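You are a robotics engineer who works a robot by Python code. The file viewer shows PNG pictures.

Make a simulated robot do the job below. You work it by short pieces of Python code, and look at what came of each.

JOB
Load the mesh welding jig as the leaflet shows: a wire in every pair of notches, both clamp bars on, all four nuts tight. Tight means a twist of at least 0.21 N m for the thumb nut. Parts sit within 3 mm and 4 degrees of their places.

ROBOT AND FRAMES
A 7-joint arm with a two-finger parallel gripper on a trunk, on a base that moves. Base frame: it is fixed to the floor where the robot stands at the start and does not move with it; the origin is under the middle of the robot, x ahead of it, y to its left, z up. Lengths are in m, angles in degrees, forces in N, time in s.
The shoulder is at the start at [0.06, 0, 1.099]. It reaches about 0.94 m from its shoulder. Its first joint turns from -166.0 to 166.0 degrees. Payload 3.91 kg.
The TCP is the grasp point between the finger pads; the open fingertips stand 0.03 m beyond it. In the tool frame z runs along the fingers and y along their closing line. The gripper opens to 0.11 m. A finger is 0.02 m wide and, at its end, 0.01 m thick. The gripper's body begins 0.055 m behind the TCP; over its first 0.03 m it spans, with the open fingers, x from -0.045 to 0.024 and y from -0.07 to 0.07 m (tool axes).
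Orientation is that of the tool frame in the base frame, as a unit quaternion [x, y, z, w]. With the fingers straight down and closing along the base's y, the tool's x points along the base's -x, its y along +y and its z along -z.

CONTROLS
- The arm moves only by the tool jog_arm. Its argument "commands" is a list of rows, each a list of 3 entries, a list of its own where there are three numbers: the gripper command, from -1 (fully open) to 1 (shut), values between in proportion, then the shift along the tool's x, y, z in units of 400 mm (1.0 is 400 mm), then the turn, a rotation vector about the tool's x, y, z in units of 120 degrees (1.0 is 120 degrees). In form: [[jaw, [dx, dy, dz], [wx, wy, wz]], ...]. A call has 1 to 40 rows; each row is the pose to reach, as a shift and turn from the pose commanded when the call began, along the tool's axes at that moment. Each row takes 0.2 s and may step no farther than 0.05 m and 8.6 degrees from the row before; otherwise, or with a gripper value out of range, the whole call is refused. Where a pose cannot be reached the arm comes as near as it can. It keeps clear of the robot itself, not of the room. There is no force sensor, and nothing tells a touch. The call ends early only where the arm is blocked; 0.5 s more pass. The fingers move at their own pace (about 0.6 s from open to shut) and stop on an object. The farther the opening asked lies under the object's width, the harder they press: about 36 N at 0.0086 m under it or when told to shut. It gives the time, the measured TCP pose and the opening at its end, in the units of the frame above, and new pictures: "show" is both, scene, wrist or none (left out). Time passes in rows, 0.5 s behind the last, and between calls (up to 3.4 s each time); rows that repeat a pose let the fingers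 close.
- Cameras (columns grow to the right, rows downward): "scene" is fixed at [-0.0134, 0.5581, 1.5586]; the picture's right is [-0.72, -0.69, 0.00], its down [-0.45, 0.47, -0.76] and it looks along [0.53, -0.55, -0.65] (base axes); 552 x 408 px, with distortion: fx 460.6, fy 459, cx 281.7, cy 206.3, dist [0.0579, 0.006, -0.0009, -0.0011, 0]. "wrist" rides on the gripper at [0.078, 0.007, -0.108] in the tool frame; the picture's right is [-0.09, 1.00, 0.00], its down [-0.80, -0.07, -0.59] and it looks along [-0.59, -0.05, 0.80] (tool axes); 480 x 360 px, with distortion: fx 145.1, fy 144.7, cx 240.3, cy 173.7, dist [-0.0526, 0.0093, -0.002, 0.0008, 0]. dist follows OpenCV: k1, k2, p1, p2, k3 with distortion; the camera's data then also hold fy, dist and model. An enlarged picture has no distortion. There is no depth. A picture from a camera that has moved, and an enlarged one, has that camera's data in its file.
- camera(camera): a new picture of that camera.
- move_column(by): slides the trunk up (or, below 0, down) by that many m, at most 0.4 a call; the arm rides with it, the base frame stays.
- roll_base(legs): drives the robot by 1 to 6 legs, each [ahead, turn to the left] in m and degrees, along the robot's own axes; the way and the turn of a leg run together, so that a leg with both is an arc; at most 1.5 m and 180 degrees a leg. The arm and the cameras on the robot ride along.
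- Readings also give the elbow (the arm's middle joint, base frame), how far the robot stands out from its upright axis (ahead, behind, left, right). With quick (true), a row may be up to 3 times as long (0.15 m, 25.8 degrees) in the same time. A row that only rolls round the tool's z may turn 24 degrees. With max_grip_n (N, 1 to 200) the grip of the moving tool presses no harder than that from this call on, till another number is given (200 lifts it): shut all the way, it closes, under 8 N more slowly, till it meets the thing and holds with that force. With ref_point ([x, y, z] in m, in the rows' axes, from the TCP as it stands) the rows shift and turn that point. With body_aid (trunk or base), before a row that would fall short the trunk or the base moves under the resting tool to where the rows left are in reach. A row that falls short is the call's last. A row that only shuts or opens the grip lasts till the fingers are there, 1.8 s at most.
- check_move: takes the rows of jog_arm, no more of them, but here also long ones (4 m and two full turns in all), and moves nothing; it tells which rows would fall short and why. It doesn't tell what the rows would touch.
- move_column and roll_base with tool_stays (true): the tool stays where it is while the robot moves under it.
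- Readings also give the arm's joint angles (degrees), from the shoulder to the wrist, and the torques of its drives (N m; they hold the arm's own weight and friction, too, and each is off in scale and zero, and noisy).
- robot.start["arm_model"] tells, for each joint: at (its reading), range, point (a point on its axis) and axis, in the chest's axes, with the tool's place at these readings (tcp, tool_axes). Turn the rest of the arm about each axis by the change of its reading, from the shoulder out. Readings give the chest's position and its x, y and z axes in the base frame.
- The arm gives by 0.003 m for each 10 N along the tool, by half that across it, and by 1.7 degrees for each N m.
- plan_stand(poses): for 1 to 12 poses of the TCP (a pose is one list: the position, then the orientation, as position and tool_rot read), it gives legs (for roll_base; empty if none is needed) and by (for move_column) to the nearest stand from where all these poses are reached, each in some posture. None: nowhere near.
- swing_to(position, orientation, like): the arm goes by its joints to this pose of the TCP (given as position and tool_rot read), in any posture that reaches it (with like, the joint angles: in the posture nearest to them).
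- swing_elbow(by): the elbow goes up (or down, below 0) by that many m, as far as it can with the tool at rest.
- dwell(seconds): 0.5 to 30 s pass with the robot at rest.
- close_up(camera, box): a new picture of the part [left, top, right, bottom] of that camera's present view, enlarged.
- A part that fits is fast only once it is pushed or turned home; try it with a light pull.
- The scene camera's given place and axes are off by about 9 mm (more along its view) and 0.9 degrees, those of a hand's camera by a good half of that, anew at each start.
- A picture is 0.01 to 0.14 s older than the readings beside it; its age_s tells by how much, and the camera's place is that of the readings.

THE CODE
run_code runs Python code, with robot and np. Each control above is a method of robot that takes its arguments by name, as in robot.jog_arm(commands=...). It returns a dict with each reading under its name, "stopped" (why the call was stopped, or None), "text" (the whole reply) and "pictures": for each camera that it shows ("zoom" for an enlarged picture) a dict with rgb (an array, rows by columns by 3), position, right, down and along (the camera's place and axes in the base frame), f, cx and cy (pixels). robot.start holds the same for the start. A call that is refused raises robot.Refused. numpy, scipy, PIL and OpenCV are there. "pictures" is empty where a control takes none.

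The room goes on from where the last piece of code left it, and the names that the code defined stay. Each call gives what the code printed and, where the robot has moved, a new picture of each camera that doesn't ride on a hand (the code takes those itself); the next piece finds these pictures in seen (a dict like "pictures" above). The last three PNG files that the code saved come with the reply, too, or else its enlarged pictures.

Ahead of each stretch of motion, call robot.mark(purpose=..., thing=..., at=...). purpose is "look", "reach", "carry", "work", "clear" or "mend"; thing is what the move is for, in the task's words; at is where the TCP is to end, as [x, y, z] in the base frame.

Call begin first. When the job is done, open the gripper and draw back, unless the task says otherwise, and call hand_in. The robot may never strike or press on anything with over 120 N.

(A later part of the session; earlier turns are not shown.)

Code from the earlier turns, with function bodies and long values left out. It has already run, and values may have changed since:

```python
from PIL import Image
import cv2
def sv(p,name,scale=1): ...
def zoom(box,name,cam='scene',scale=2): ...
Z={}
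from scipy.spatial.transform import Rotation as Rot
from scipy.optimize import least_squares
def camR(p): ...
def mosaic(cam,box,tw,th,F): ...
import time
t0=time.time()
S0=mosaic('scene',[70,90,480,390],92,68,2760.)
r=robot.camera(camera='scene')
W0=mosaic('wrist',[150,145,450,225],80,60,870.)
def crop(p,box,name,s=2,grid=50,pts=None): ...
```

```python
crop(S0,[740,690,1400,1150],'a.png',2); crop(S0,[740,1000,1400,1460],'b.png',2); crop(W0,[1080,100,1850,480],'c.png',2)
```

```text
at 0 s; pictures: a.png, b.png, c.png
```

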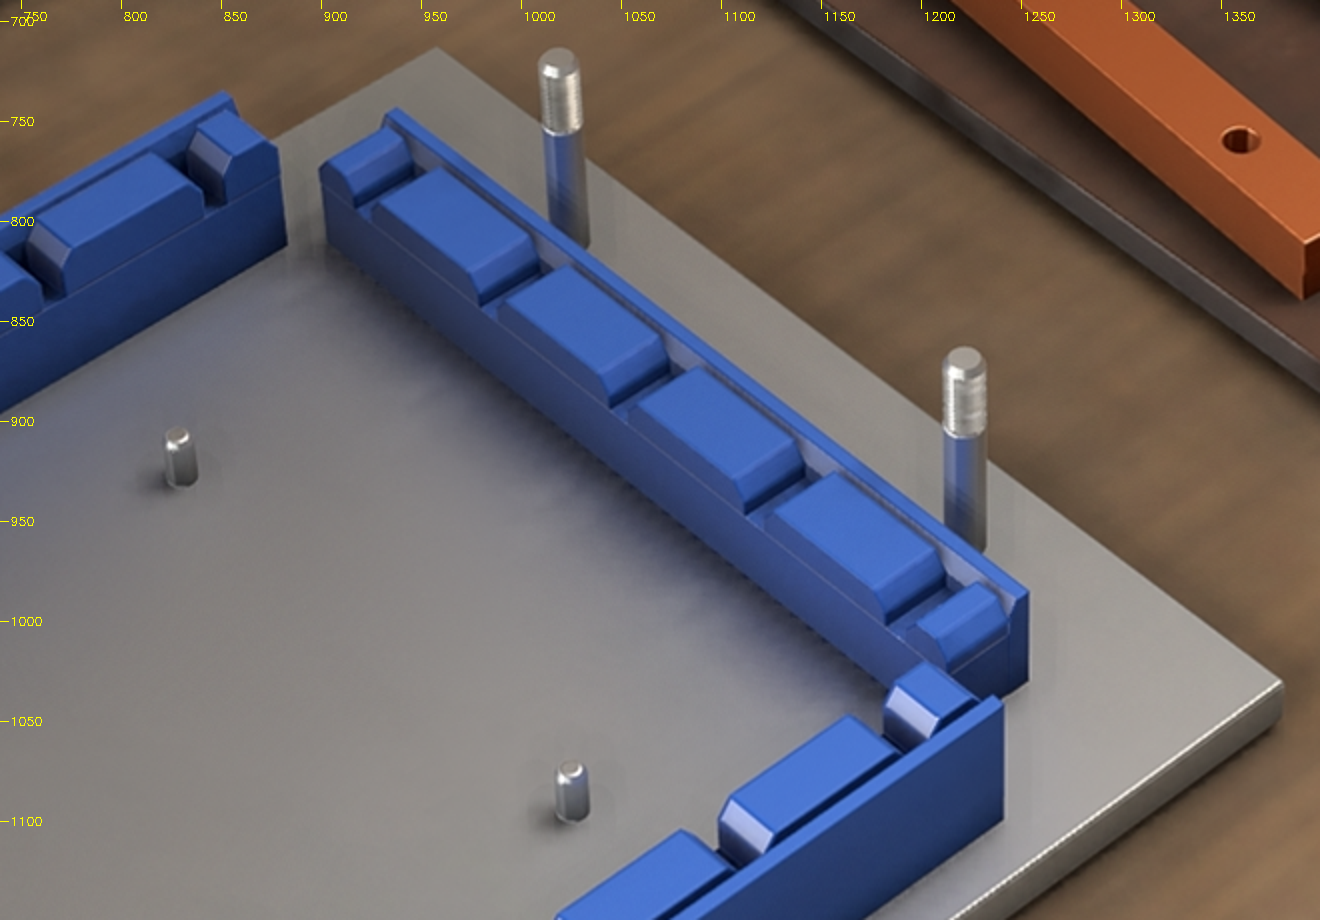

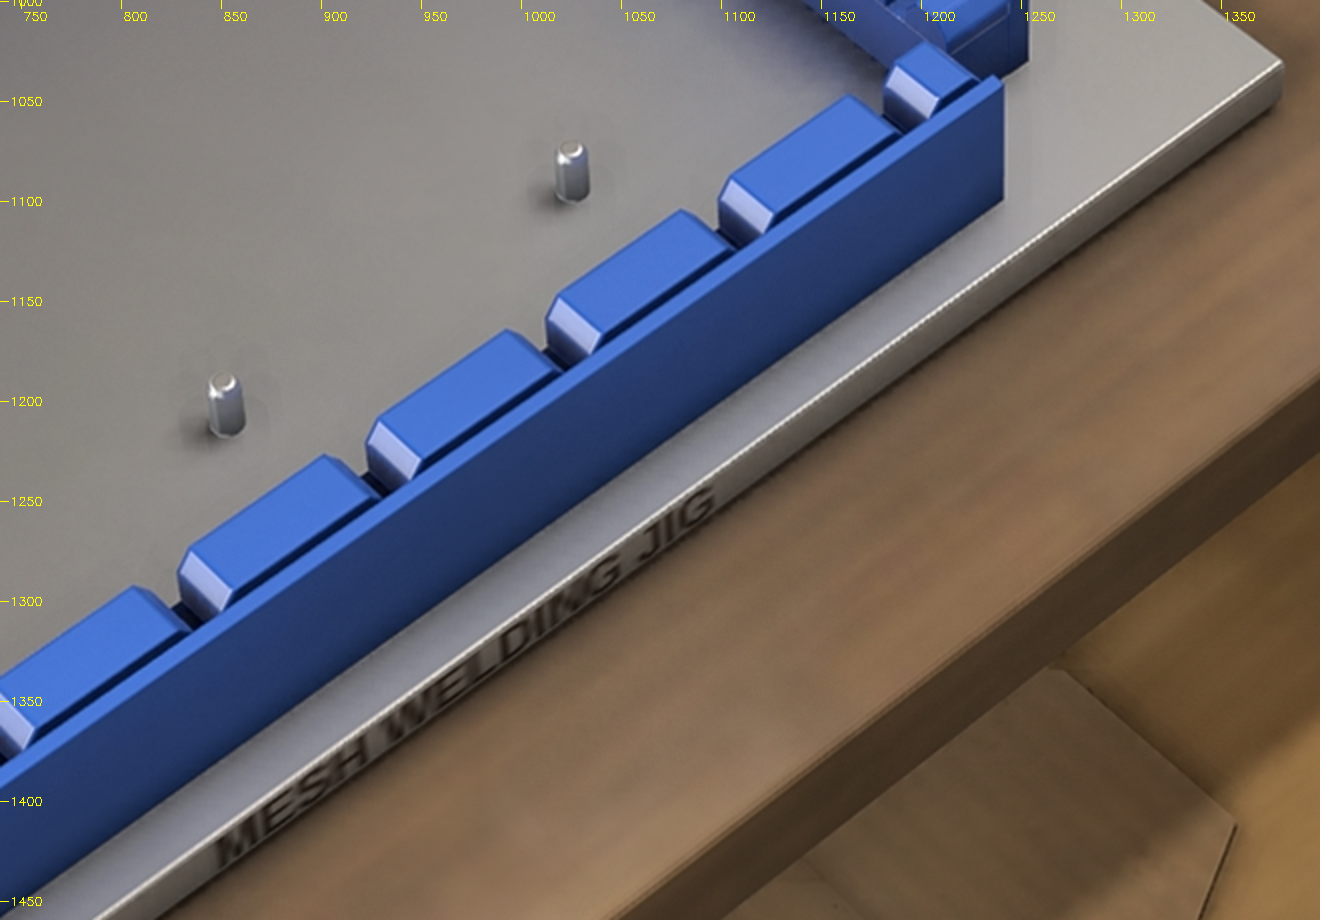

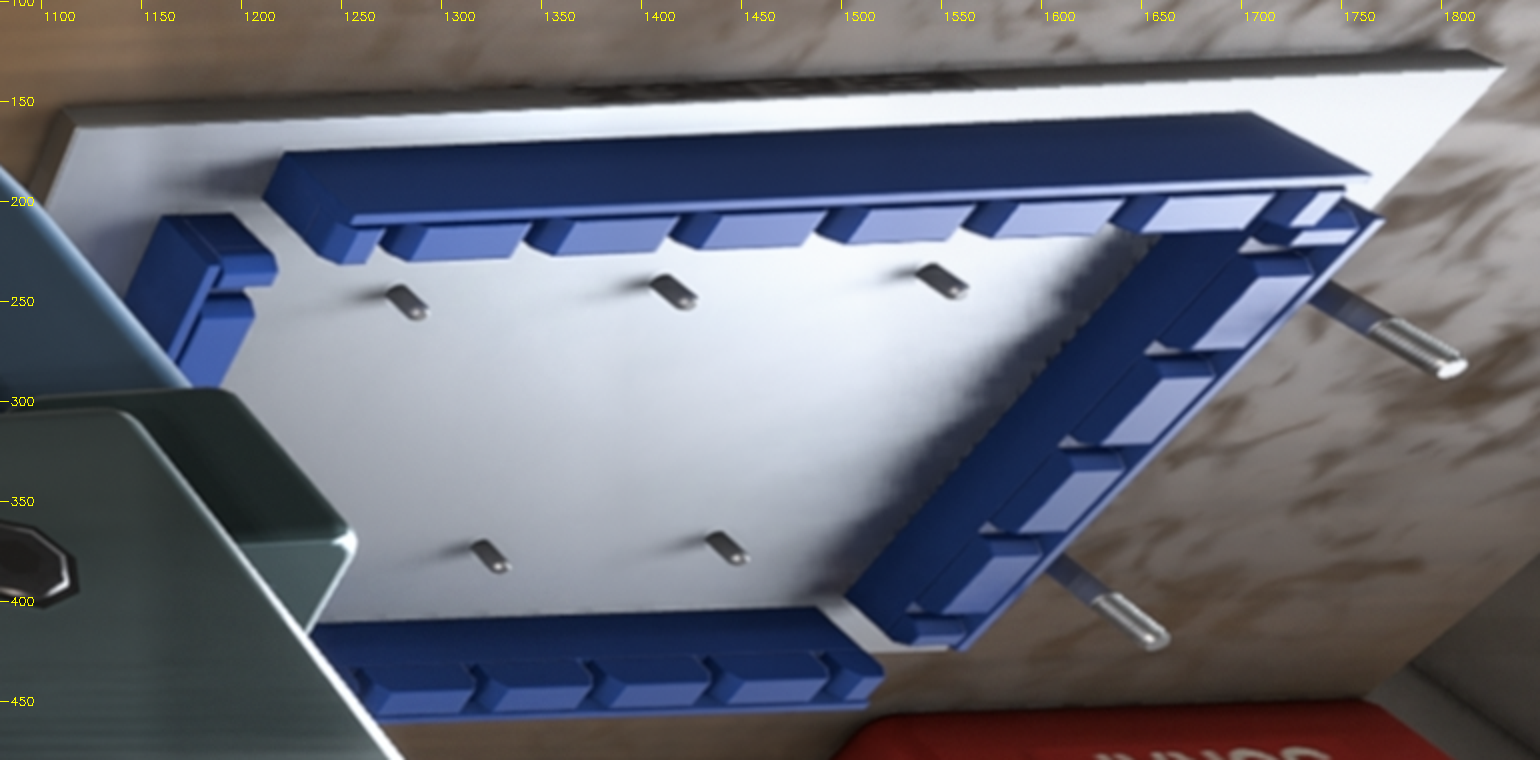

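```python
crop(W0,[200,100,950,400],'a.png',2); crop(S0,[1480,400,2120,900],'b.png',2); crop(S0,[1700,60,2400,560],'c.png',2)
```

```text
at 0 s; pictures: a.png, b.png, c.png
```

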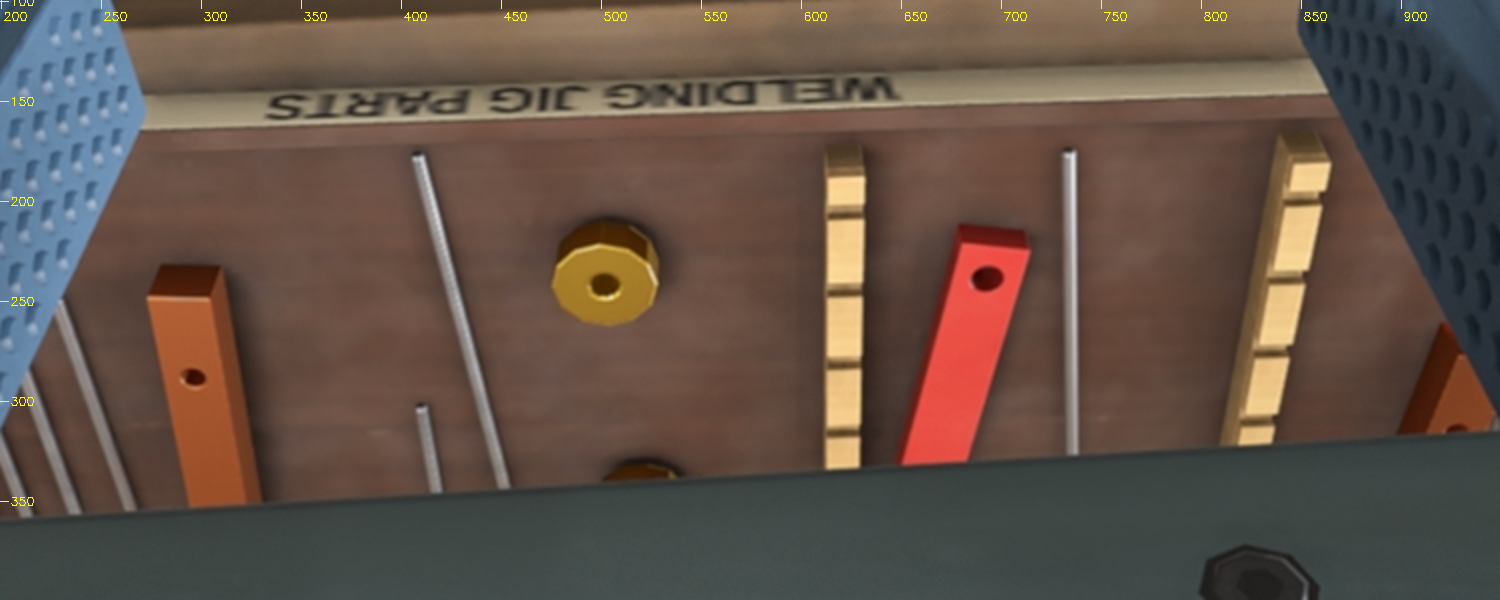

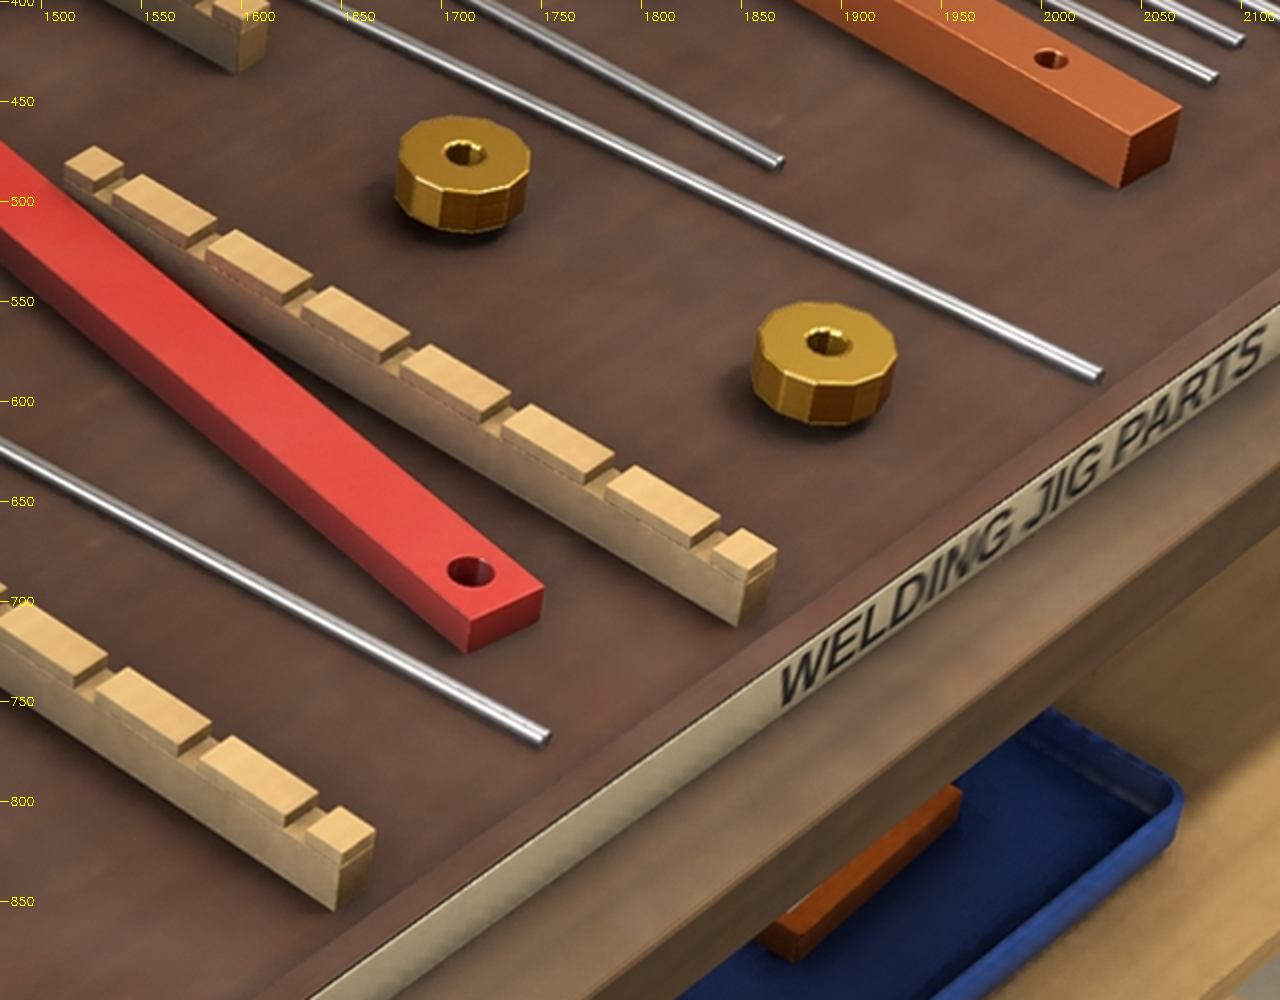

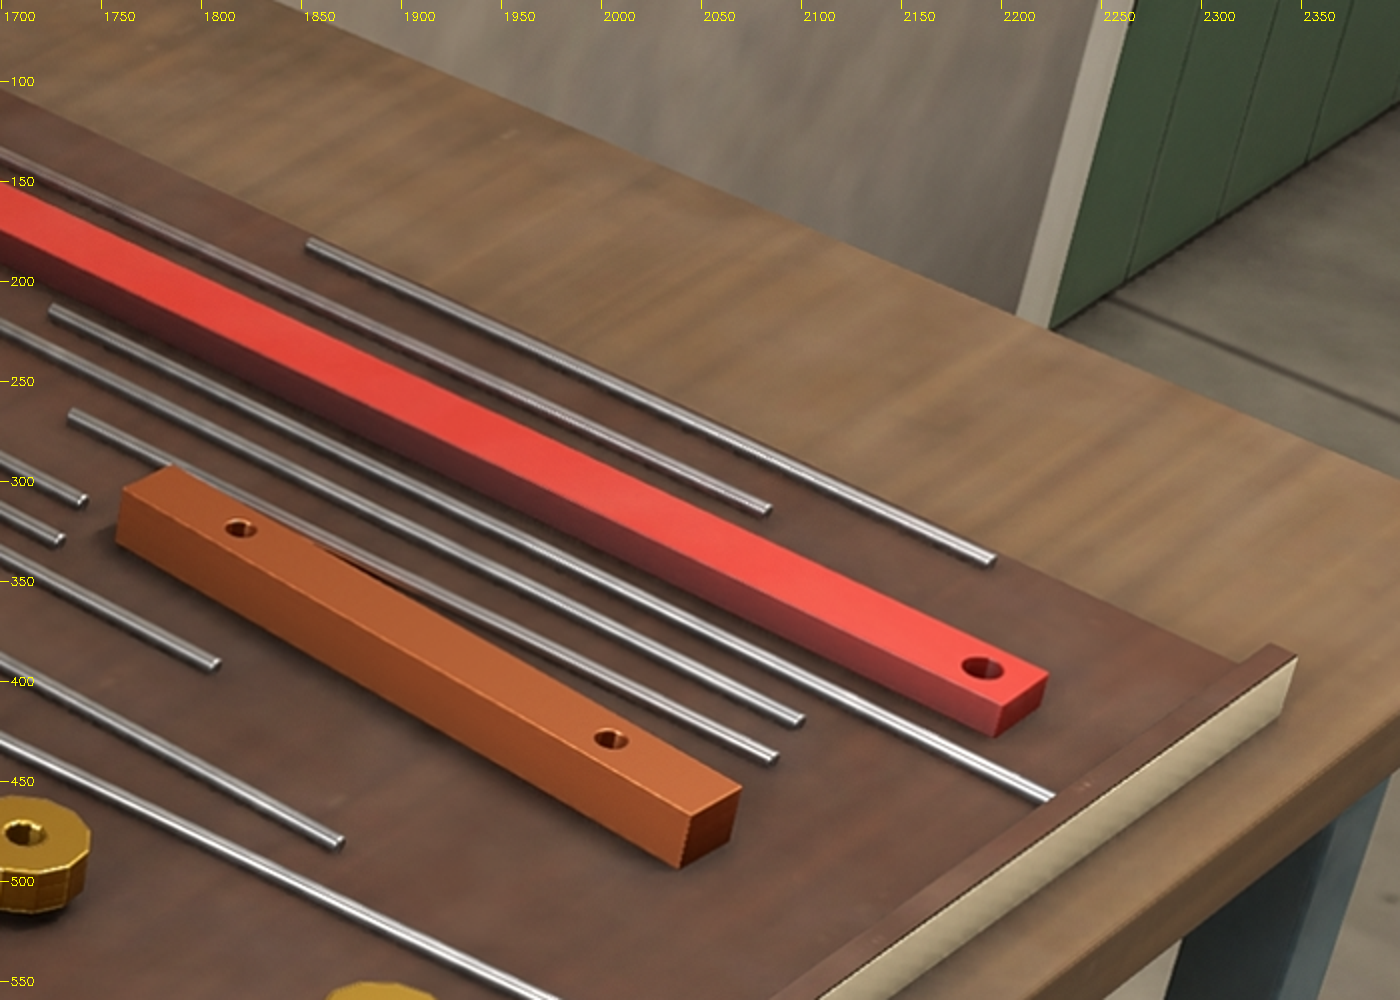

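```python
np.set_printoptions(precision=4,suppress=True,linewidth=170)
def c2(x0,y0,X,Y,s=2): return np.array([x0+(X+0.5)/s-0.5,y0+(Y+0.5)/s-0.5])
oS={}
for n,q in dict(sLF=(263,100),sLN=(633,542),cLN=(813,1084),cLF=(49,128),pLN=(1203,334)).items(): oS[n]=c2(60,1150,*q)
for n,q in dict(pLF=(826,843),pMF=(1196,621)).items(): oS[n]=c2(60,700,*q)
for n,q in dict(sRF=(559,59),sRN=(964,359),pRF=(177,435),pRN=(571,768),cRF=(437,47),cRN=(1283,682)).items(): oS[n]=c2(740,690,*q)
oS['pMN']=c2(740,1000,224,381)
for n,q in dict(nut1=(828,341),nut2=(465,153),r1N=(471,572),c3N=(1051,59),wbN=(545,738),w3N=(1099,374),w4N=(780,162)).items(): oS[n]=c2(1480,400,*q)
oW={}
for n,q in dict(sLN=(1452,368),sLF=(1155,641),pRN=(418,312),pMN=(688,302),pLN=(959,291),pMF=(501,566),pLF=(739,558),cRN=(76,127),cLN=(1504,67)).items(): oW[n]=c2(1080,100,*q)
for n,q in dict(nut1=(604,286),r1N=(987,278),c3N=(193,377),wbN=(1069,151),w3N=(418,155),w4N=(421,406)).items(): oW[n]=c2(200,100,*q)
def ray(p,uv):
    d=camR(p)@np.array([(uv[0]-p['cx'])/p['f'],(uv[1]-p['cy'])/p['f'],1.]); return np.array(p['position']),d/np.linalg.norm(d)
def proj(p,X):
    X=np.asarray(X,float); c=(X-p['position'])@camR(p); return np.stack([c[...,0]/c[...,2]*p['f']+p['cx'],c[...,1]/c[...,2]*p['f']+p['cy']],-1)
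def onz(p,uv,z):
    o,d=ray(p,uv); return o+d*(z-o[2])/d[2]
def tri(rs):
    A=np.zeros((3,3));b=np.zeros(3)
    for o,d in rs: M=np.eye(3)-np.outer(d,d);A+=M;b+=M@o
    X=np.linalg.solve(A,b); return X,[np.linalg.norm(np.cross(X-o,d)) for o,d in rs]
for n in oW:
    X,e=tri([ray(S0,oS[n]),ray(W0,oW[n])]); print(n,X,np.round(e[0]*1000,1))
```

```text
sLN [0.5135 0.3873 0.8715] 4.3
sLF [0.6277 0.3819 0.8718] 4.0
pRN [0.5041 0.1392 0.8329] 4.9
pMN [0.507  0.2157 0.8333] 4.7
pLN [0.5102 0.2923 0.8334] 4.1
pMF [0.6207 0.2107 0.834 ] 4.4
pLF [0.6239 0.287  0.8341] 4.2
cRN [0.4355 0.0285 0.821 ] 5.8
cLN [0.4505 0.4089 0.8224] 3.9
nut1 [ 0.4485 -0.3173  0.8356] 7.3
r1N [ 0.4614 -0.2075  0.8288] 6.9
c3N [ 0.4709 -0.442   0.8372] 7.7
wbN [ 0.4246 -0.1838  0.8201] 6.7
w3N [ 0.4088 -0.3659  0.8204] 7.4
w4N [ 0.5017 -0.3815  0.8236] 7.3
at 0 s; pictures: none, as the robot has not moved
```

```python
def topview(p,z,xr,yr,res=0.0005,name=None,pts=None,grid=0.05,lines=None):
    xs=np.arange(xr[1],xr[0],-res); ys=np.arange(yr[1],yr[0],-res)
    X,Y=np.meshgrid(xs,ys,indexing='ij'); P=np.stack([X,Y,np.full_like(X,z)],-1)
    uv=proj(p,P).astype(np.float32)
    a=cv2.remap(p['rgb'],uv[...,0],uv[...,1],cv2.INTER_CUBIC)
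    if name:
        b=a.copy()
        tp=lambda q:(int(round((yr[1]-q[1])/res*16)),int(round((xr[1]-q[0])/res*16)))
        if grid:
            for x in np.arange(np.ceil(xr[0]/grid)*grid,xr[1],grid):
                r=int(round((xr[1]-x)/res)); cv2.line(b,(0,r),(10,r),(255,255,0),1); cv2.putText(b,'%.3f'%x,(12,r+4),0,0.4,(255,255,0),1)
            for y in np.arange(np.ceil(yr[0]/grid)*grid,yr[1],grid):
                c=int(round((yr[1]-y)/res)); cv2.line(b,(c,0),(c,10),(255,255,0),1); cv2.putText(b,'%.3f'%y,(c-18,22),0,0.4,(255,255,0),1)
        if pts is not None:
            for q in pts: cv2.circle(b,tp(q),28,(0,255,0),-1,cv2.LINE_AA,4)
        if lines is not None:
            for q0,q1 in lines: cv2.line(b,tp(q0),tp(q1),(0,255,0),1,cv2.LINE_AA,4)
        Image.fromarray(b).save(name)
    return a
topview(S0,0.821,(0.36,0.88),(-0.66,0.0),0.0005,'a.png'); topview(S0,0.821,(0.38,0.88),(-0.05,0.5),0.0005,'b.png');
```

```text
at 0 s; pictures: a.png, b.png
```

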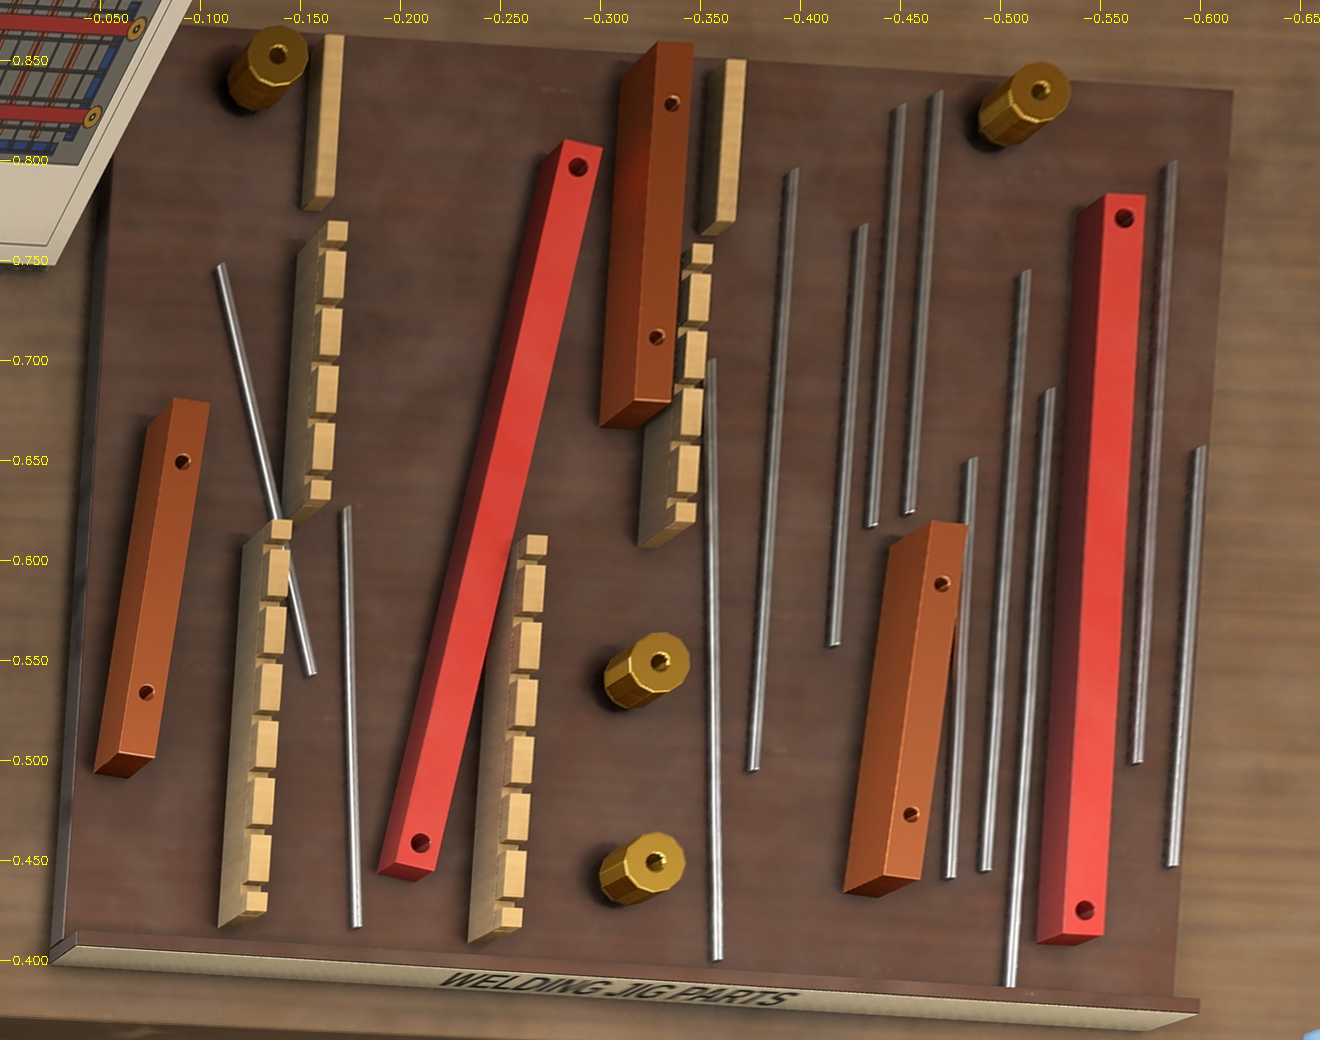

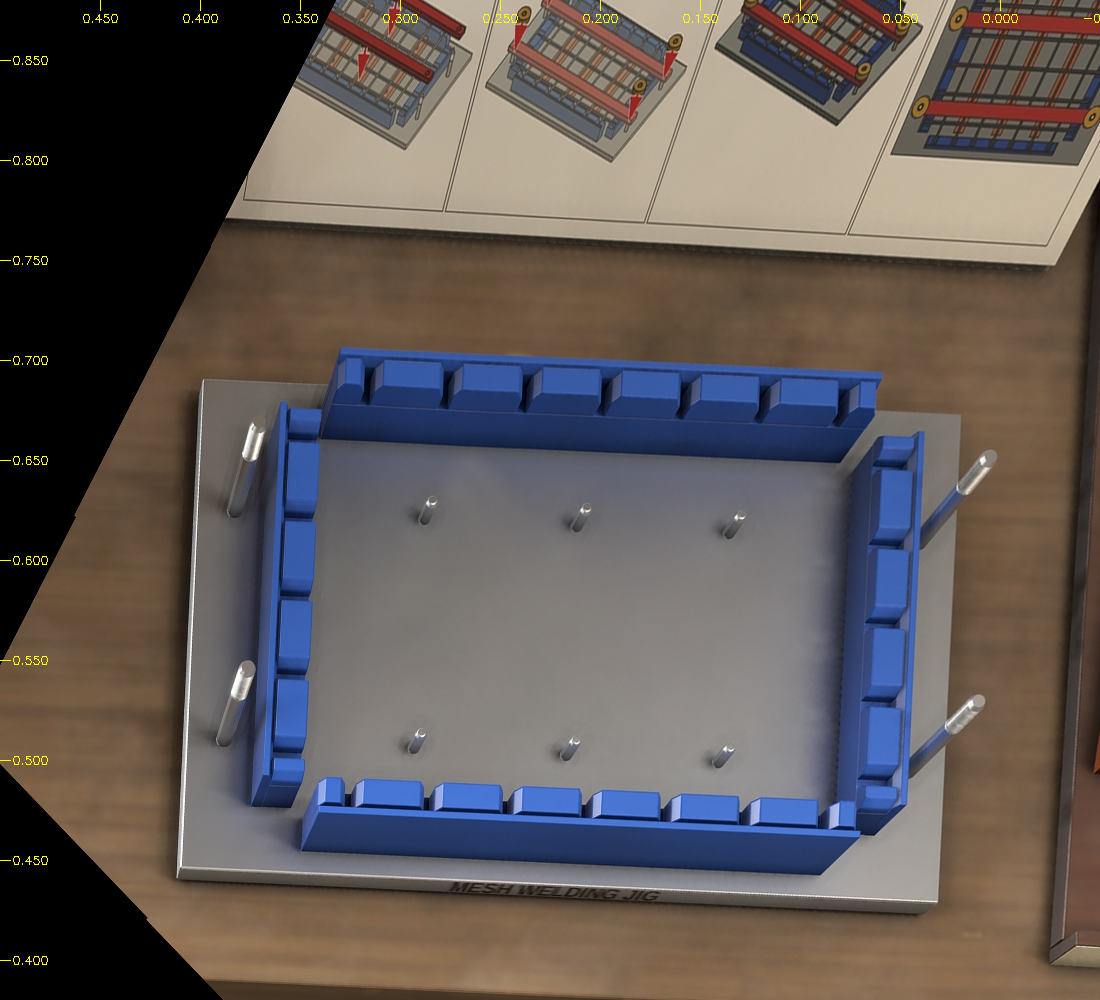

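```python
zoom([300,200,552,390],'a.png'); Z['wb']=zoom([170,0,400,172],'b.png',cam='wrist')
def Rtool(yaw):
    # fingers down; yaw 0: tool x = -X (camera on the robot's side)
    return Rot.from_euler('z',yaw,degrees=True)*Rot.from_quat([0,1,0,0])
def pose(p,yaw): return [float(v) for v in p]+[float(v) for v in Rtool(yaw).as_quat()]
P=[pose([0.628,0.382,0.92],0),pose([0.65,-0.577,0.85],0),pose([0.55,-0.59,0.85],0),pose([0.72,-0.46,0.85],0),pose([0.745,-0.315,0.86],0),pose([0.835,-0.125,0.86],0),pose([0.82,-0.5,0.86],0)]
for idx in ([0,1,2,3,4],[0,1,2,3,4,5],[0,1,2,3,4,5,6],[6],[5]):
    try: r=robot.plan_stand(poses=[P[i] for i in idx]); print(idx,r['text'])
    except robot.Refused as e: print(idx,e)
```

```text
[0, 1, 2, 3, 4] legs: [[0.0, -45.0], [0.2121, 0.0], [0.0, 45.0]]
by: 0.0
[0, 1, 2, 3, 4, 5] legs: [[0.0, -45.0], [0.2121, 0.0], [0.0, 45.0]]
by: 0.0
[0, 1, 2, 3, 4, 5, 6] legs: None
by: None
[6] legs: [[0.0, -68.2], [0.4039, 0.0], [0.0, 68.2]]
by: 0.0
[5] legs: [[0.0, -26.6], [0.1677, 0.0], [0.0, 26.6]]
by: 0.0
at 0 s; pictures: scene, a.png, b.png
```

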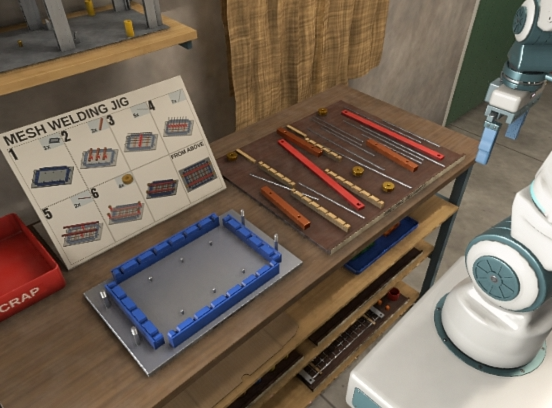

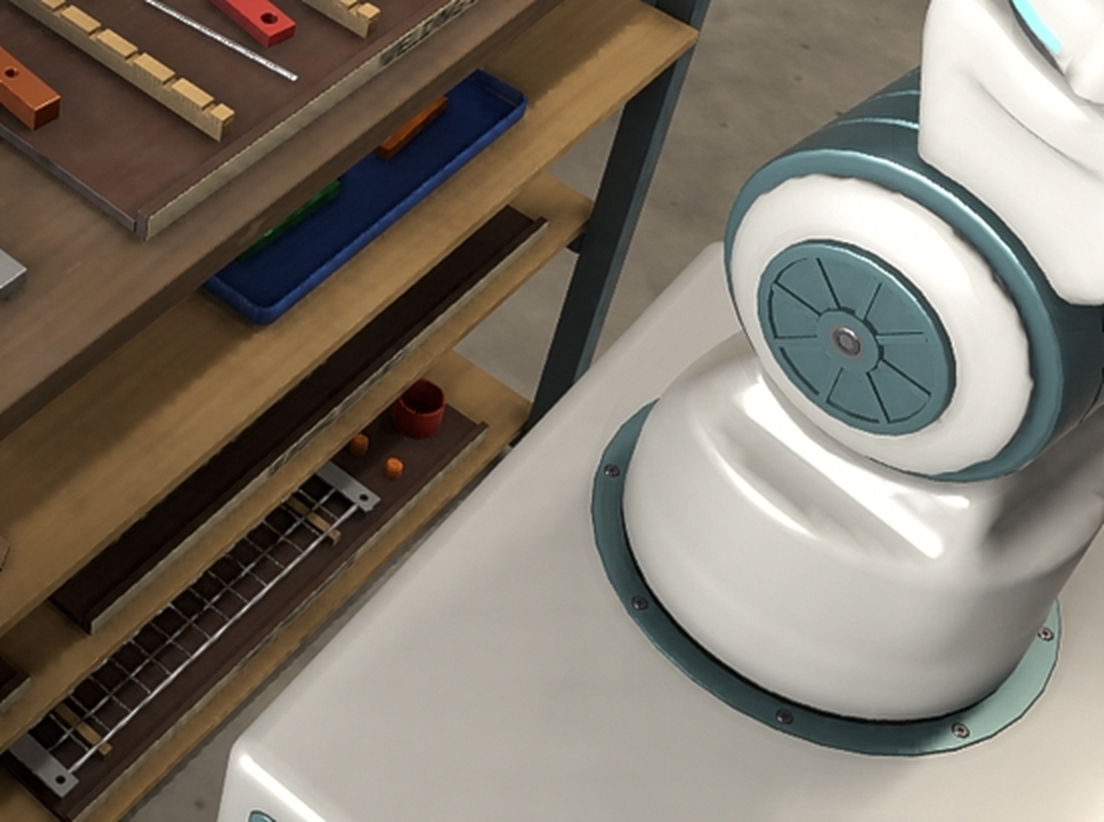

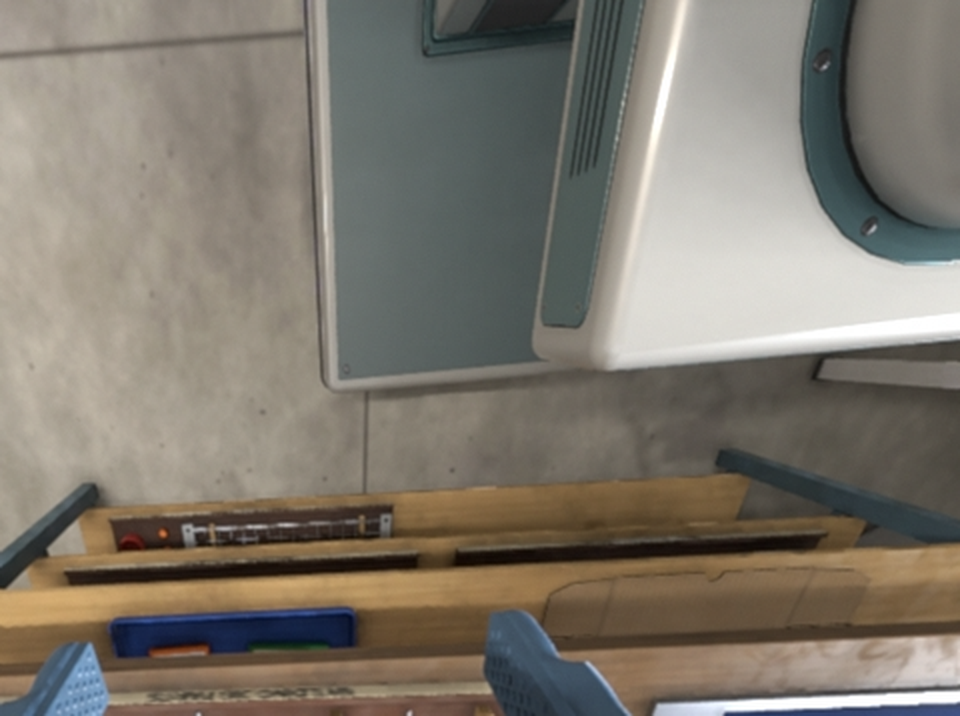

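```python
wb=Z['wb']; sz=robot.close_up(camera='scene',box=[300,200,552,390])['pictures']['zoom']
h=lambda X,Y:c2(0,0,X,Y)
for z in (0.15,0.2,0.25,0.3): print('base corner',z,onz(wb,h(330,388),z))
print('leg R foot',onz(wb,h(95,485),0),'leg L foot',onz(wb,h(720,452),0))
print('chest corner',tri([ray(wb,h(607,368)),ray(sz,h(722,243))]), onz(wb,h(607,368),0.939), onz(sz,h(238,745),0.939),onz(sz,h(722,243),0.939))
print('shelf3 corner',tri([ray(wb,h(80,510)),ray(sz,h(530,405))]))
print('shelf2 corner',tri([ray(wb,h(33,560)),ray(sz,h(595,200))]))
print('cup',tri([ray(wb,h(163,533)),ray(sz,h(394,466))]))
print('table edge',onz(wb,h(100,662),0.811),onz(wb,h(900,625),0.811), onz(sz,h(0,415),0.811),onz(sz,h(560,5),0.811))
```

```text
base corner 0.15 [ 0.2523 -0.2088  0.15  ]
base corner 0.2 [ 0.247  -0.2111  0.2   ]
base corner 0.25 [ 0.2417 -0.2134  0.25  ]
base corner 0.3 [ 0.2364 -0.2158  0.3   ]
leg R foot [ 0.3982 -0.691   0.    ] leg L foot [0.4459 0.566  0.    ]
chest corner (array([ 0.1668, -0.1203,  0.9208]), [np.float64(0.007032783484133054), np.float64(0.007032783484133056)]) [ 0.1717 -0.1275  0.939 ] [0.1617 0.2286 0.939 ] [ 0.1547 -0.1005  0.939 ]
shelf3 corner (array([ 0.4275, -0.7151,  0.0569]), [np.float64(0.002477315729870468), np.float64(0.002477315729870599)])
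shelf2 corner (array([ 0.4198, -0.6965,  0.353 ]), [np.float64(0.004468491602255183), np.float64(0.004468491602254968)])
cup (array([ 0.4796, -0.5557,  0.0707]), [np.float64(0.00591811888380833), np.float64(0.005918118883808519)])
table edge [ 0.3643 -0.4419  0.811 ] [0.3872 0.2091 0.811 ] [0.3819 0.1025 0.811 ] [ 0.3494 -0.3492  0.811 ]
at 0 s; pictures: 061_zoom.png
```

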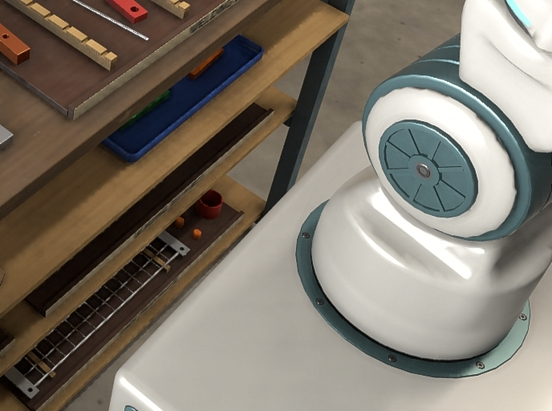

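```python
AM=robot.start['arm_model']; Q0=np.array(AM['at']); PT=np.array(AM['point']); AX=np.array(AM['axis']); AX/=np.linalg.norm(AX,axis=1)[:,None]; RNG=np.array(AM['range'])
R0=np.array(AM['tool_axes']).T
def fk(q,full=False):
    R=np.eye(3);t=np.zeros(3);pts=[];axs=[]
    for i in range(7):
        pts.append(R@PT[i]+t); axs.append(R@AX[i])
        Ri=Rot.from_rotvec(AX[i]*np.radians(q[i]-Q0[i])).as_matrix()
        t=t+R@(PT[i]-Ri@PT[i]); R=R@Ri
    if full: return R@np.array(AM['tcp'])+t,R@R0,np.array(pts),np.array(axs)
    return R@np.array(AM['tcp'])+t,R@R0
for q4 in (2,5,10,15,20,30,40,50):
    q=Q0.copy();q[3]=q4; _,_,pts,_=fk(q,True); print(q4,np.linalg.norm(pts[5]-pts[1]))
print('white thing',onz(wb,h(820,370),0),onz(wb,h(820,370),0.3))
for nm,uv,zz in [('shelf3',(400,493),0.057),('shelf3',(740,474),0.057),('shelf2',(400,538),0.353),('shelf2',(850,517),0.353)]: print(nm,onz(wb,h(*uv),zz))
print('shelf1 corner', [onz(sz,h(697,35),z) for z in (0.55,0.6,0.65)],[onz(wb,h(400,570),z) for z in (0.55,0.6,0.65)])
for sh in [(0.21,-0.15),(0.22,-0.17),(0.22,-0.18),(0.215,-0.17)]:
    print(sh,[round(float(np.linalg.norm(np.array(p[:3])+[0,0,0.205]-[sh[0],sh[1],1.099])),3) for p in P])
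```

```text
2 0.7311463064258382
5 0.7325418159904996
10 0.7337535414566033
15 0.733570834161959
20 0.7319940436280403
30 0.7246729403606019
40 0.7118462362305612
50 0.6936120813151763
white thing [0.3183 0.7    0.    ] [0.2742 0.4647 0.3   ]
shelf3 [ 0.4533 -0.0756  0.057 ]
shelf3 [0.4755 0.5803 0.057 ]
shelf2 [ 0.4402 -0.1206  0.353 ]
shelf2 [0.4677 0.5561 0.353 ]
shelf1 corner [array([ 0.38  , -0.7072,  0.55  ]), array([ 0.3605, -0.6445,  0.6   ]), array([ 0.341 , -0.5818,  0.65  ])] [array([ 0.4117, -0.151 ,  0.55  ]), array([ 0.3915, -0.159 ,  0.6   ]), array([ 0.3712, -0.167 ,  0.65  ])]
(0.21, -0.15) [0.677, 0.615, 0.558, 0.598, 0.561, 0.626, 0.704]
(0.22, -0.17) [0.687, 0.594, 0.536, 0.58, 0.546, 0.618, 0.686]
(0.22, -0.18) [0.695, 0.587, 0.528, 0.575, 0.543, 0.618, 0.681]
(0.215, -0.17) [0.69, 0.597, 0.539, 0.584, 0.551, 0.623, 0.69]
at 0 s; pictures: none, as the robot has not moved
```

```python
Z['sh']=zoom([0,0,260,192],'a.png'); Z['wsh']=zoom([300,220,480,360],'b.png',cam='wrist'); Z['wl']=zoom([0,0,240,180],'c.png',cam='wrist')
```

```text
at 0 s; pictures: a.png, b.png, c.png
```

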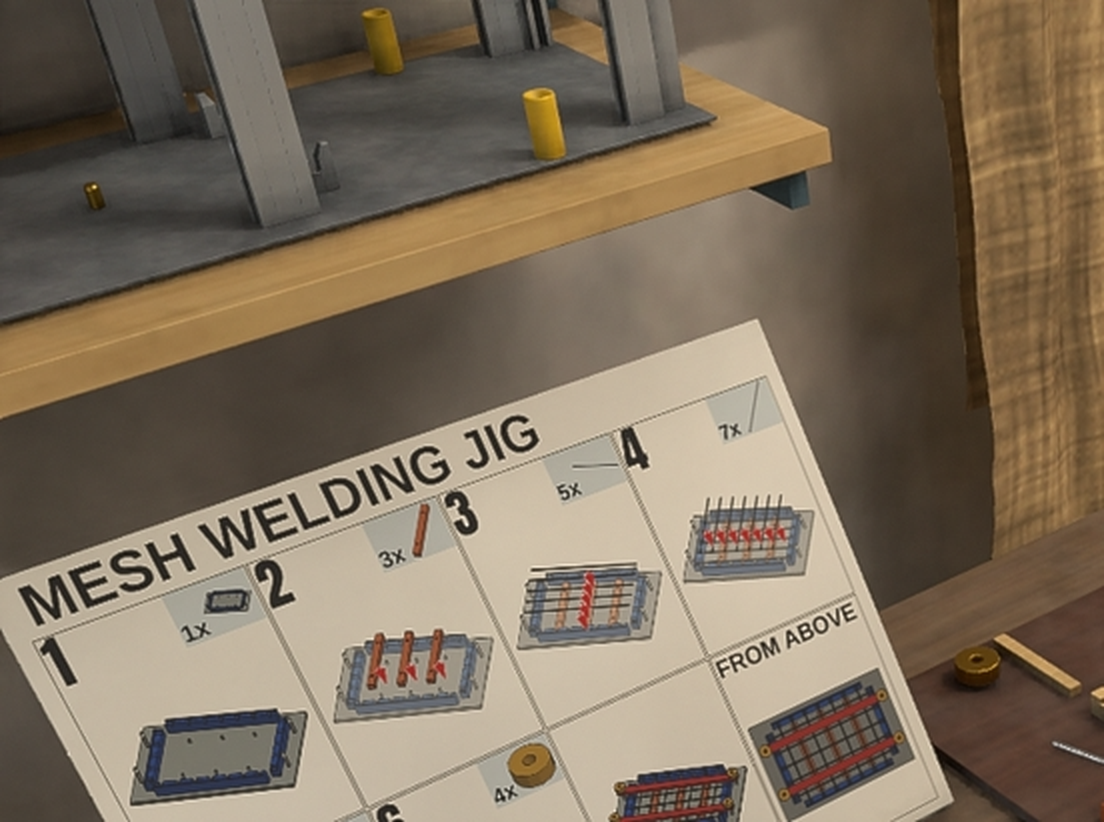

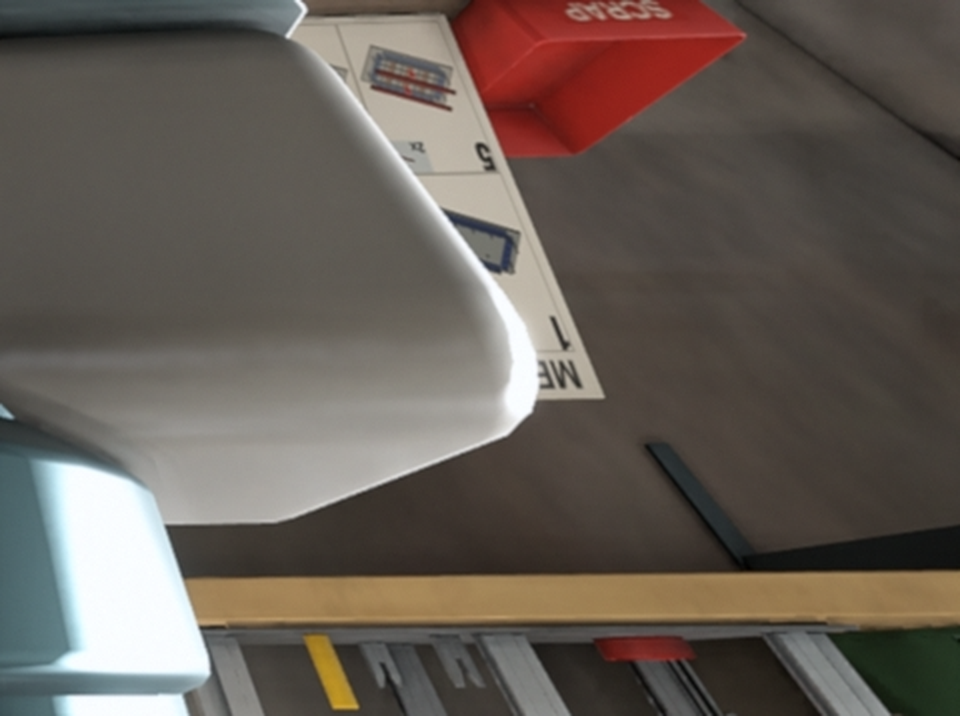

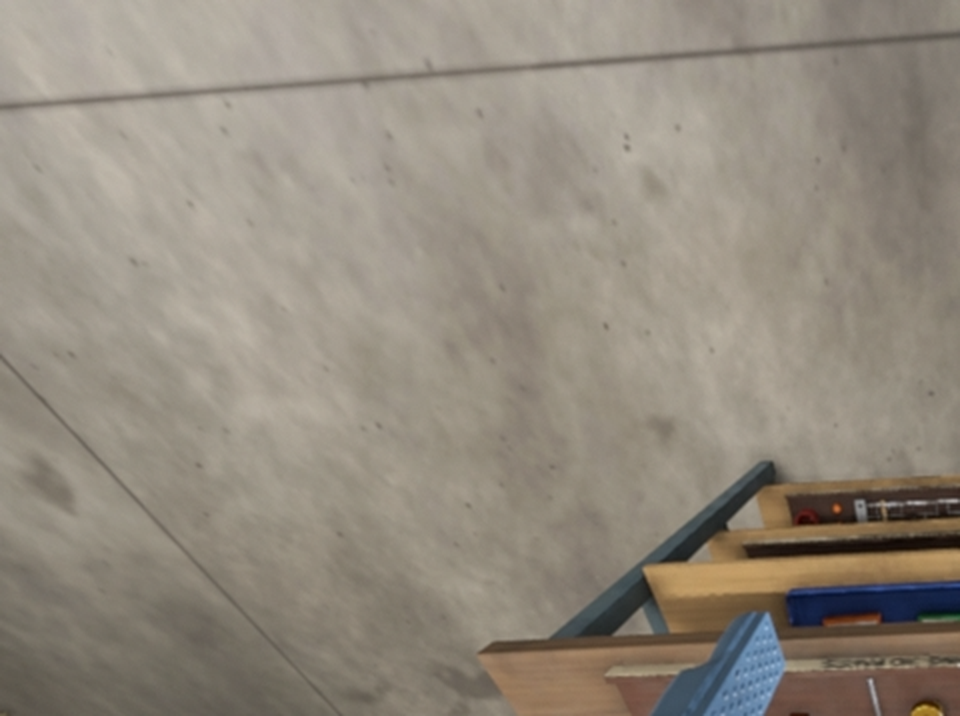

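```python
print('shelf1',tri([ray(Z['wl'],h(643,567)),ray(sz,h(697,35))]))
# wall shelf: front top edge; plane through wrist cam and the edge
o,d1=ray(Z['wsh'],h(250,625)); _,d2=ray(Z['wsh'],h(900,620)); n=np.cross(d1,d2)
for uv in [(828,128),(0,372)]:
    o2,d=ray(Z['sh'],h(*uv)); s=(o-o2)@n/(d@n); print('wall shelf',o2+s*d)
o,d1=ray(Z['wsh'],h(540,399)); _,d2=ray(Z['wsh'],h(604,398)); n=np.cross(d1,d2)
for uv in [(757,320),(0,578)]:
    o2,d=ray(Z['sh'],h(*uv)); s=(o-o2)@n/(d@n); print('leaflet top',o2+s*d)
print('leaflet foot',onz(Z['sh'],h(955,805),0.813))
```

```text
shelf1 (array([ 0.385 , -0.7012,  0.5573]), [np.float64(0.007330995712207643), np.float64(0.007330995712207668)])
wall shelf [ 0.8227 -0.0472  1.2007]
wall shelf [0.8467 0.3539 1.1996]
leaflet top [ 0.8726 -0.0211  1.0908]
leaflet top [0.906  0.3731 1.0868]
leaflet foot [ 0.752  -0.0314  0.813 ]
at 0 s; pictures: none, as the robot has not moved
```

```python
for q4 in (130,135,140,145,147):
    q=Q0.copy();q[3]=q4; _,_,pts,_=fk(q,True); print(q4,np.linalg.norm(pts[5]-pts[1]))
def ik(p,R,chest,hd,q0):
    Rh=Rot.from_euler('z',hd,degrees=True).as_matrix()
    pl=Rh.T@(np.array(p)-chest); Rl=Rh.T@R
    def f(q):
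        t,Rq=fk(q); return np.r_[(t-pl)*1000,Rot.from_matrix(Rl.T@Rq).as_rotvec()*300,0.002*(q-q0)]
    s=least_squares(f,np.clip(q0,RNG[:,0]+1,RNG[:,1]-1),bounds=(RNG[:,0],RNG[:,1])); return s.x,np.linalg.norm(s.fun[:6])
for nm,p,y in [('nut1',[0.44,-0.315,0.85],0),('wb',[0.52,-0.176,0.85],0),('sLF',[0.628,0.382,0.9],45),('nut4',[0.82,-0.5,0.85],0),('nut3',[0.835,-0.125,0.85],0),('jig',[0.56,0.21,0.87],88)]:
    az=np.degrees(np.arctan2(p[1]+0.177,p[0]-0.205))
    q,e=ik(p,Rtool(y).as_matrix(),np.array([0.145,-0.175,1.099]),-2.3,np.array([-az,30,0,90,0,60,0.])); print(nm,np.round(q),round(e,2))
```

```text
130 0.3779754925944301
135 0.35027284243296175
140 0.32192478830233734
145 0.29299148853838564
147 0.28126850162395794
nut1 [ 31.  32.   4. 147. -44.   3.  13.] 4.5
wb [ -3.  33.   0. 141.  -0.   7.   0.] 0.0
sLF [-56.  67.  -1.  46.   1.  66.   8.] 0.0
nut4 [ 27.  70.   5.  49.  -5.  61. -25.] 0.0
nut3 [-7. 59. -1. 72.  1. 48.  4.] 0.0
jig [-42.  45.  11. 100. -13.  35. -30.] 0.0
at 0 s; pictures: none, as the robot has not moved
```

```python
LOG=[]
def rd(r):
    global last
    last=r; LOG.append({k:r[k] for k in r if k not in('pictures',)}); return r
robot.mark(purpose='reach',thing='parts board and mesh welding jig',at=[0.346,-0.44,1.114])
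r=rd(robot.roll_base(legs=[[0,-97.1],[0.2432,94.8]])); print(r['text'])
```

```text
t: 8.5
position: [0.3467, -0.4398, 1.114]
tool_rot: [0.021, 1.0, -0.001, 0.0]
grip_width: 0.1098
joint angles: [10.0, -9.3, -45.2, 129.8, -7.9, 57.0, -50.5]
joint torques: [-0.07, -4.97, 1.74, -5.76, -0.05, 0.01, 0.0]
elbow: [0.1591, -0.1869, 1.4802]
trunk travel left (down, up): [-0.544, 0.066]
robot x, y, heading: [0.1387, -0.1632, -2.6]
stands out: [0.273, 0.25, 0.258, 0.336]
chest position: [0.1404, -0.1656, 1.0987]
chest axes: [[0.9991, -0.0416, 0.0002], [0.0416, 0.9991, 0.0], [-0.0002, 0.0, 1.0]]
cut short: leg 2
at 9 s; pictures: scene
```

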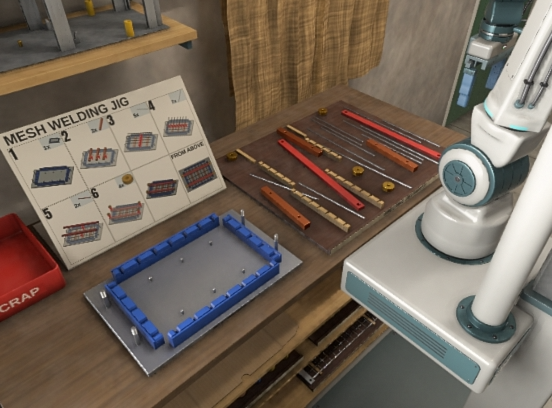

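```python
print(r['stopped'],[k for k in r], r['tool_rot'], r['position'])
w=robot.camera(camera='wrist')['pictures']['wrist']; sv(w,'a.png',2)
W1=mosaic('wrist',[160,120,440,210],80,60,870.); sv(W1,'b.png',0.8); print(W1['rgb'].shape,{k:W1[k] for k in ('position','right','down','along')})
```

```text
None ['stopped', 'text', 't', 'position', 'tool_rot', 'grip_width', 'joint angles', 'joint torques', 'elbow', 'trunk travel left (down, up)', 'robot x, y, heading', 'stands out', 'chest position', 'chest axes', 'cut short', 'pictures'] [0.021, 1.0, -0.001, 0.0] [0.3467, -0.4398, 1.114]
(599, 1779, 3) {'position': array([ 0.2689, -0.43  ,  1.2227]), 'right': array([ 0.1287,  0.9917, -0.0008]), 'down': array([ 0.7977, -0.103 ,  0.5941]), 'along': array([ 0.5891, -0.0771, -0.8044])}
at 9 s; pictures: a.png, b.png
```

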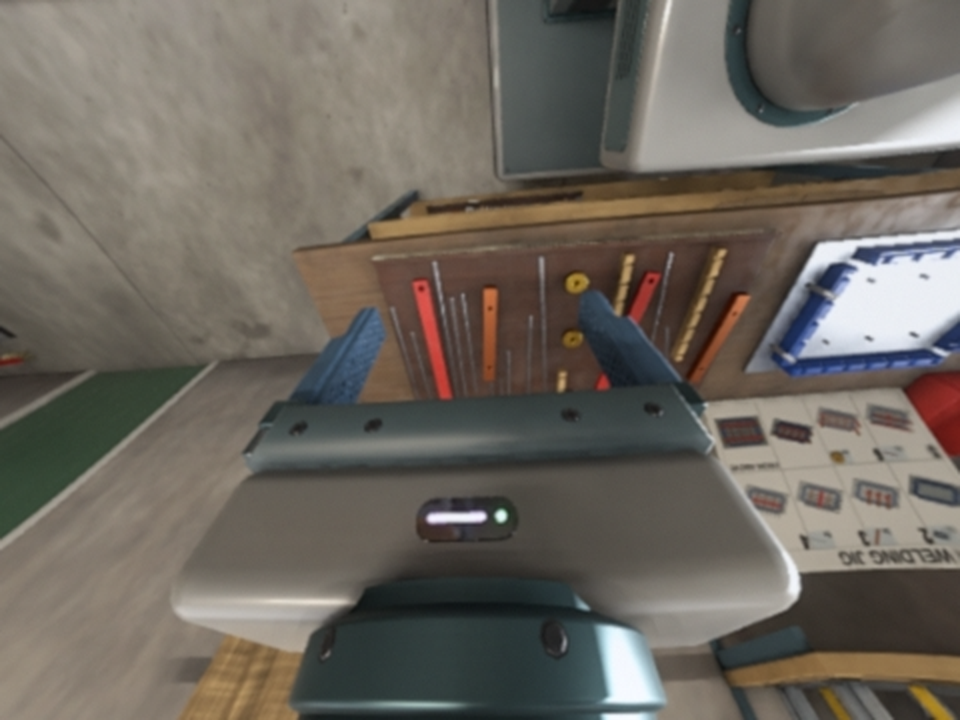

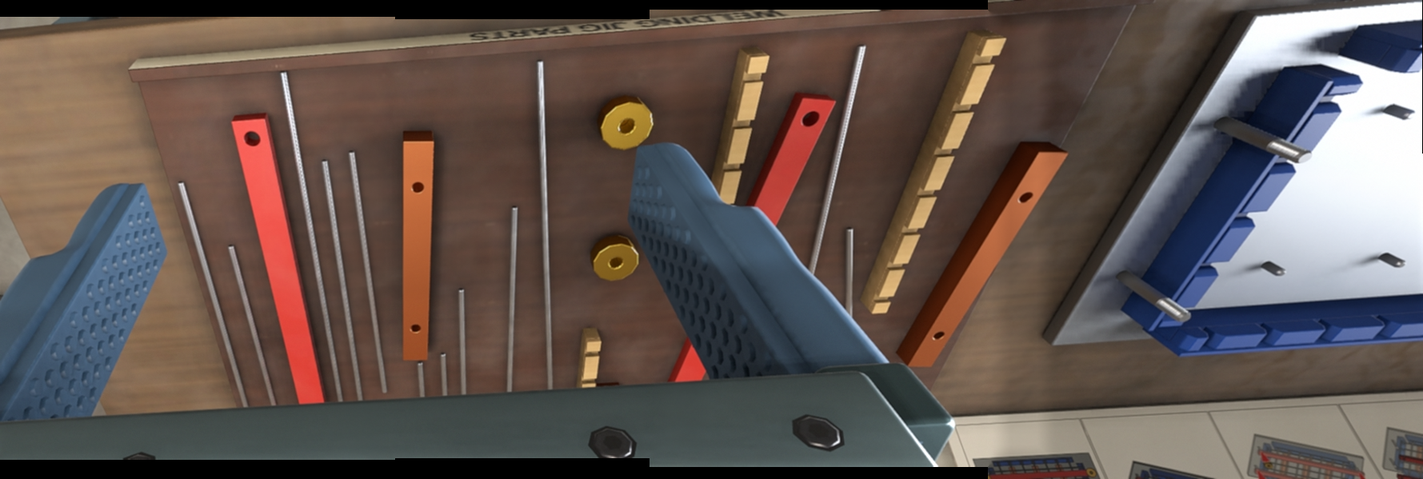

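```python
crop(S0,[900,340,1600,880],'a.png',2); crop(S0,[1200,60,1900,480],'b.png',2); crop(W1,[150,40,850,520],'c.png',2)
```

```text
at 9 s; pictures: a.png, b.png, c.png
```

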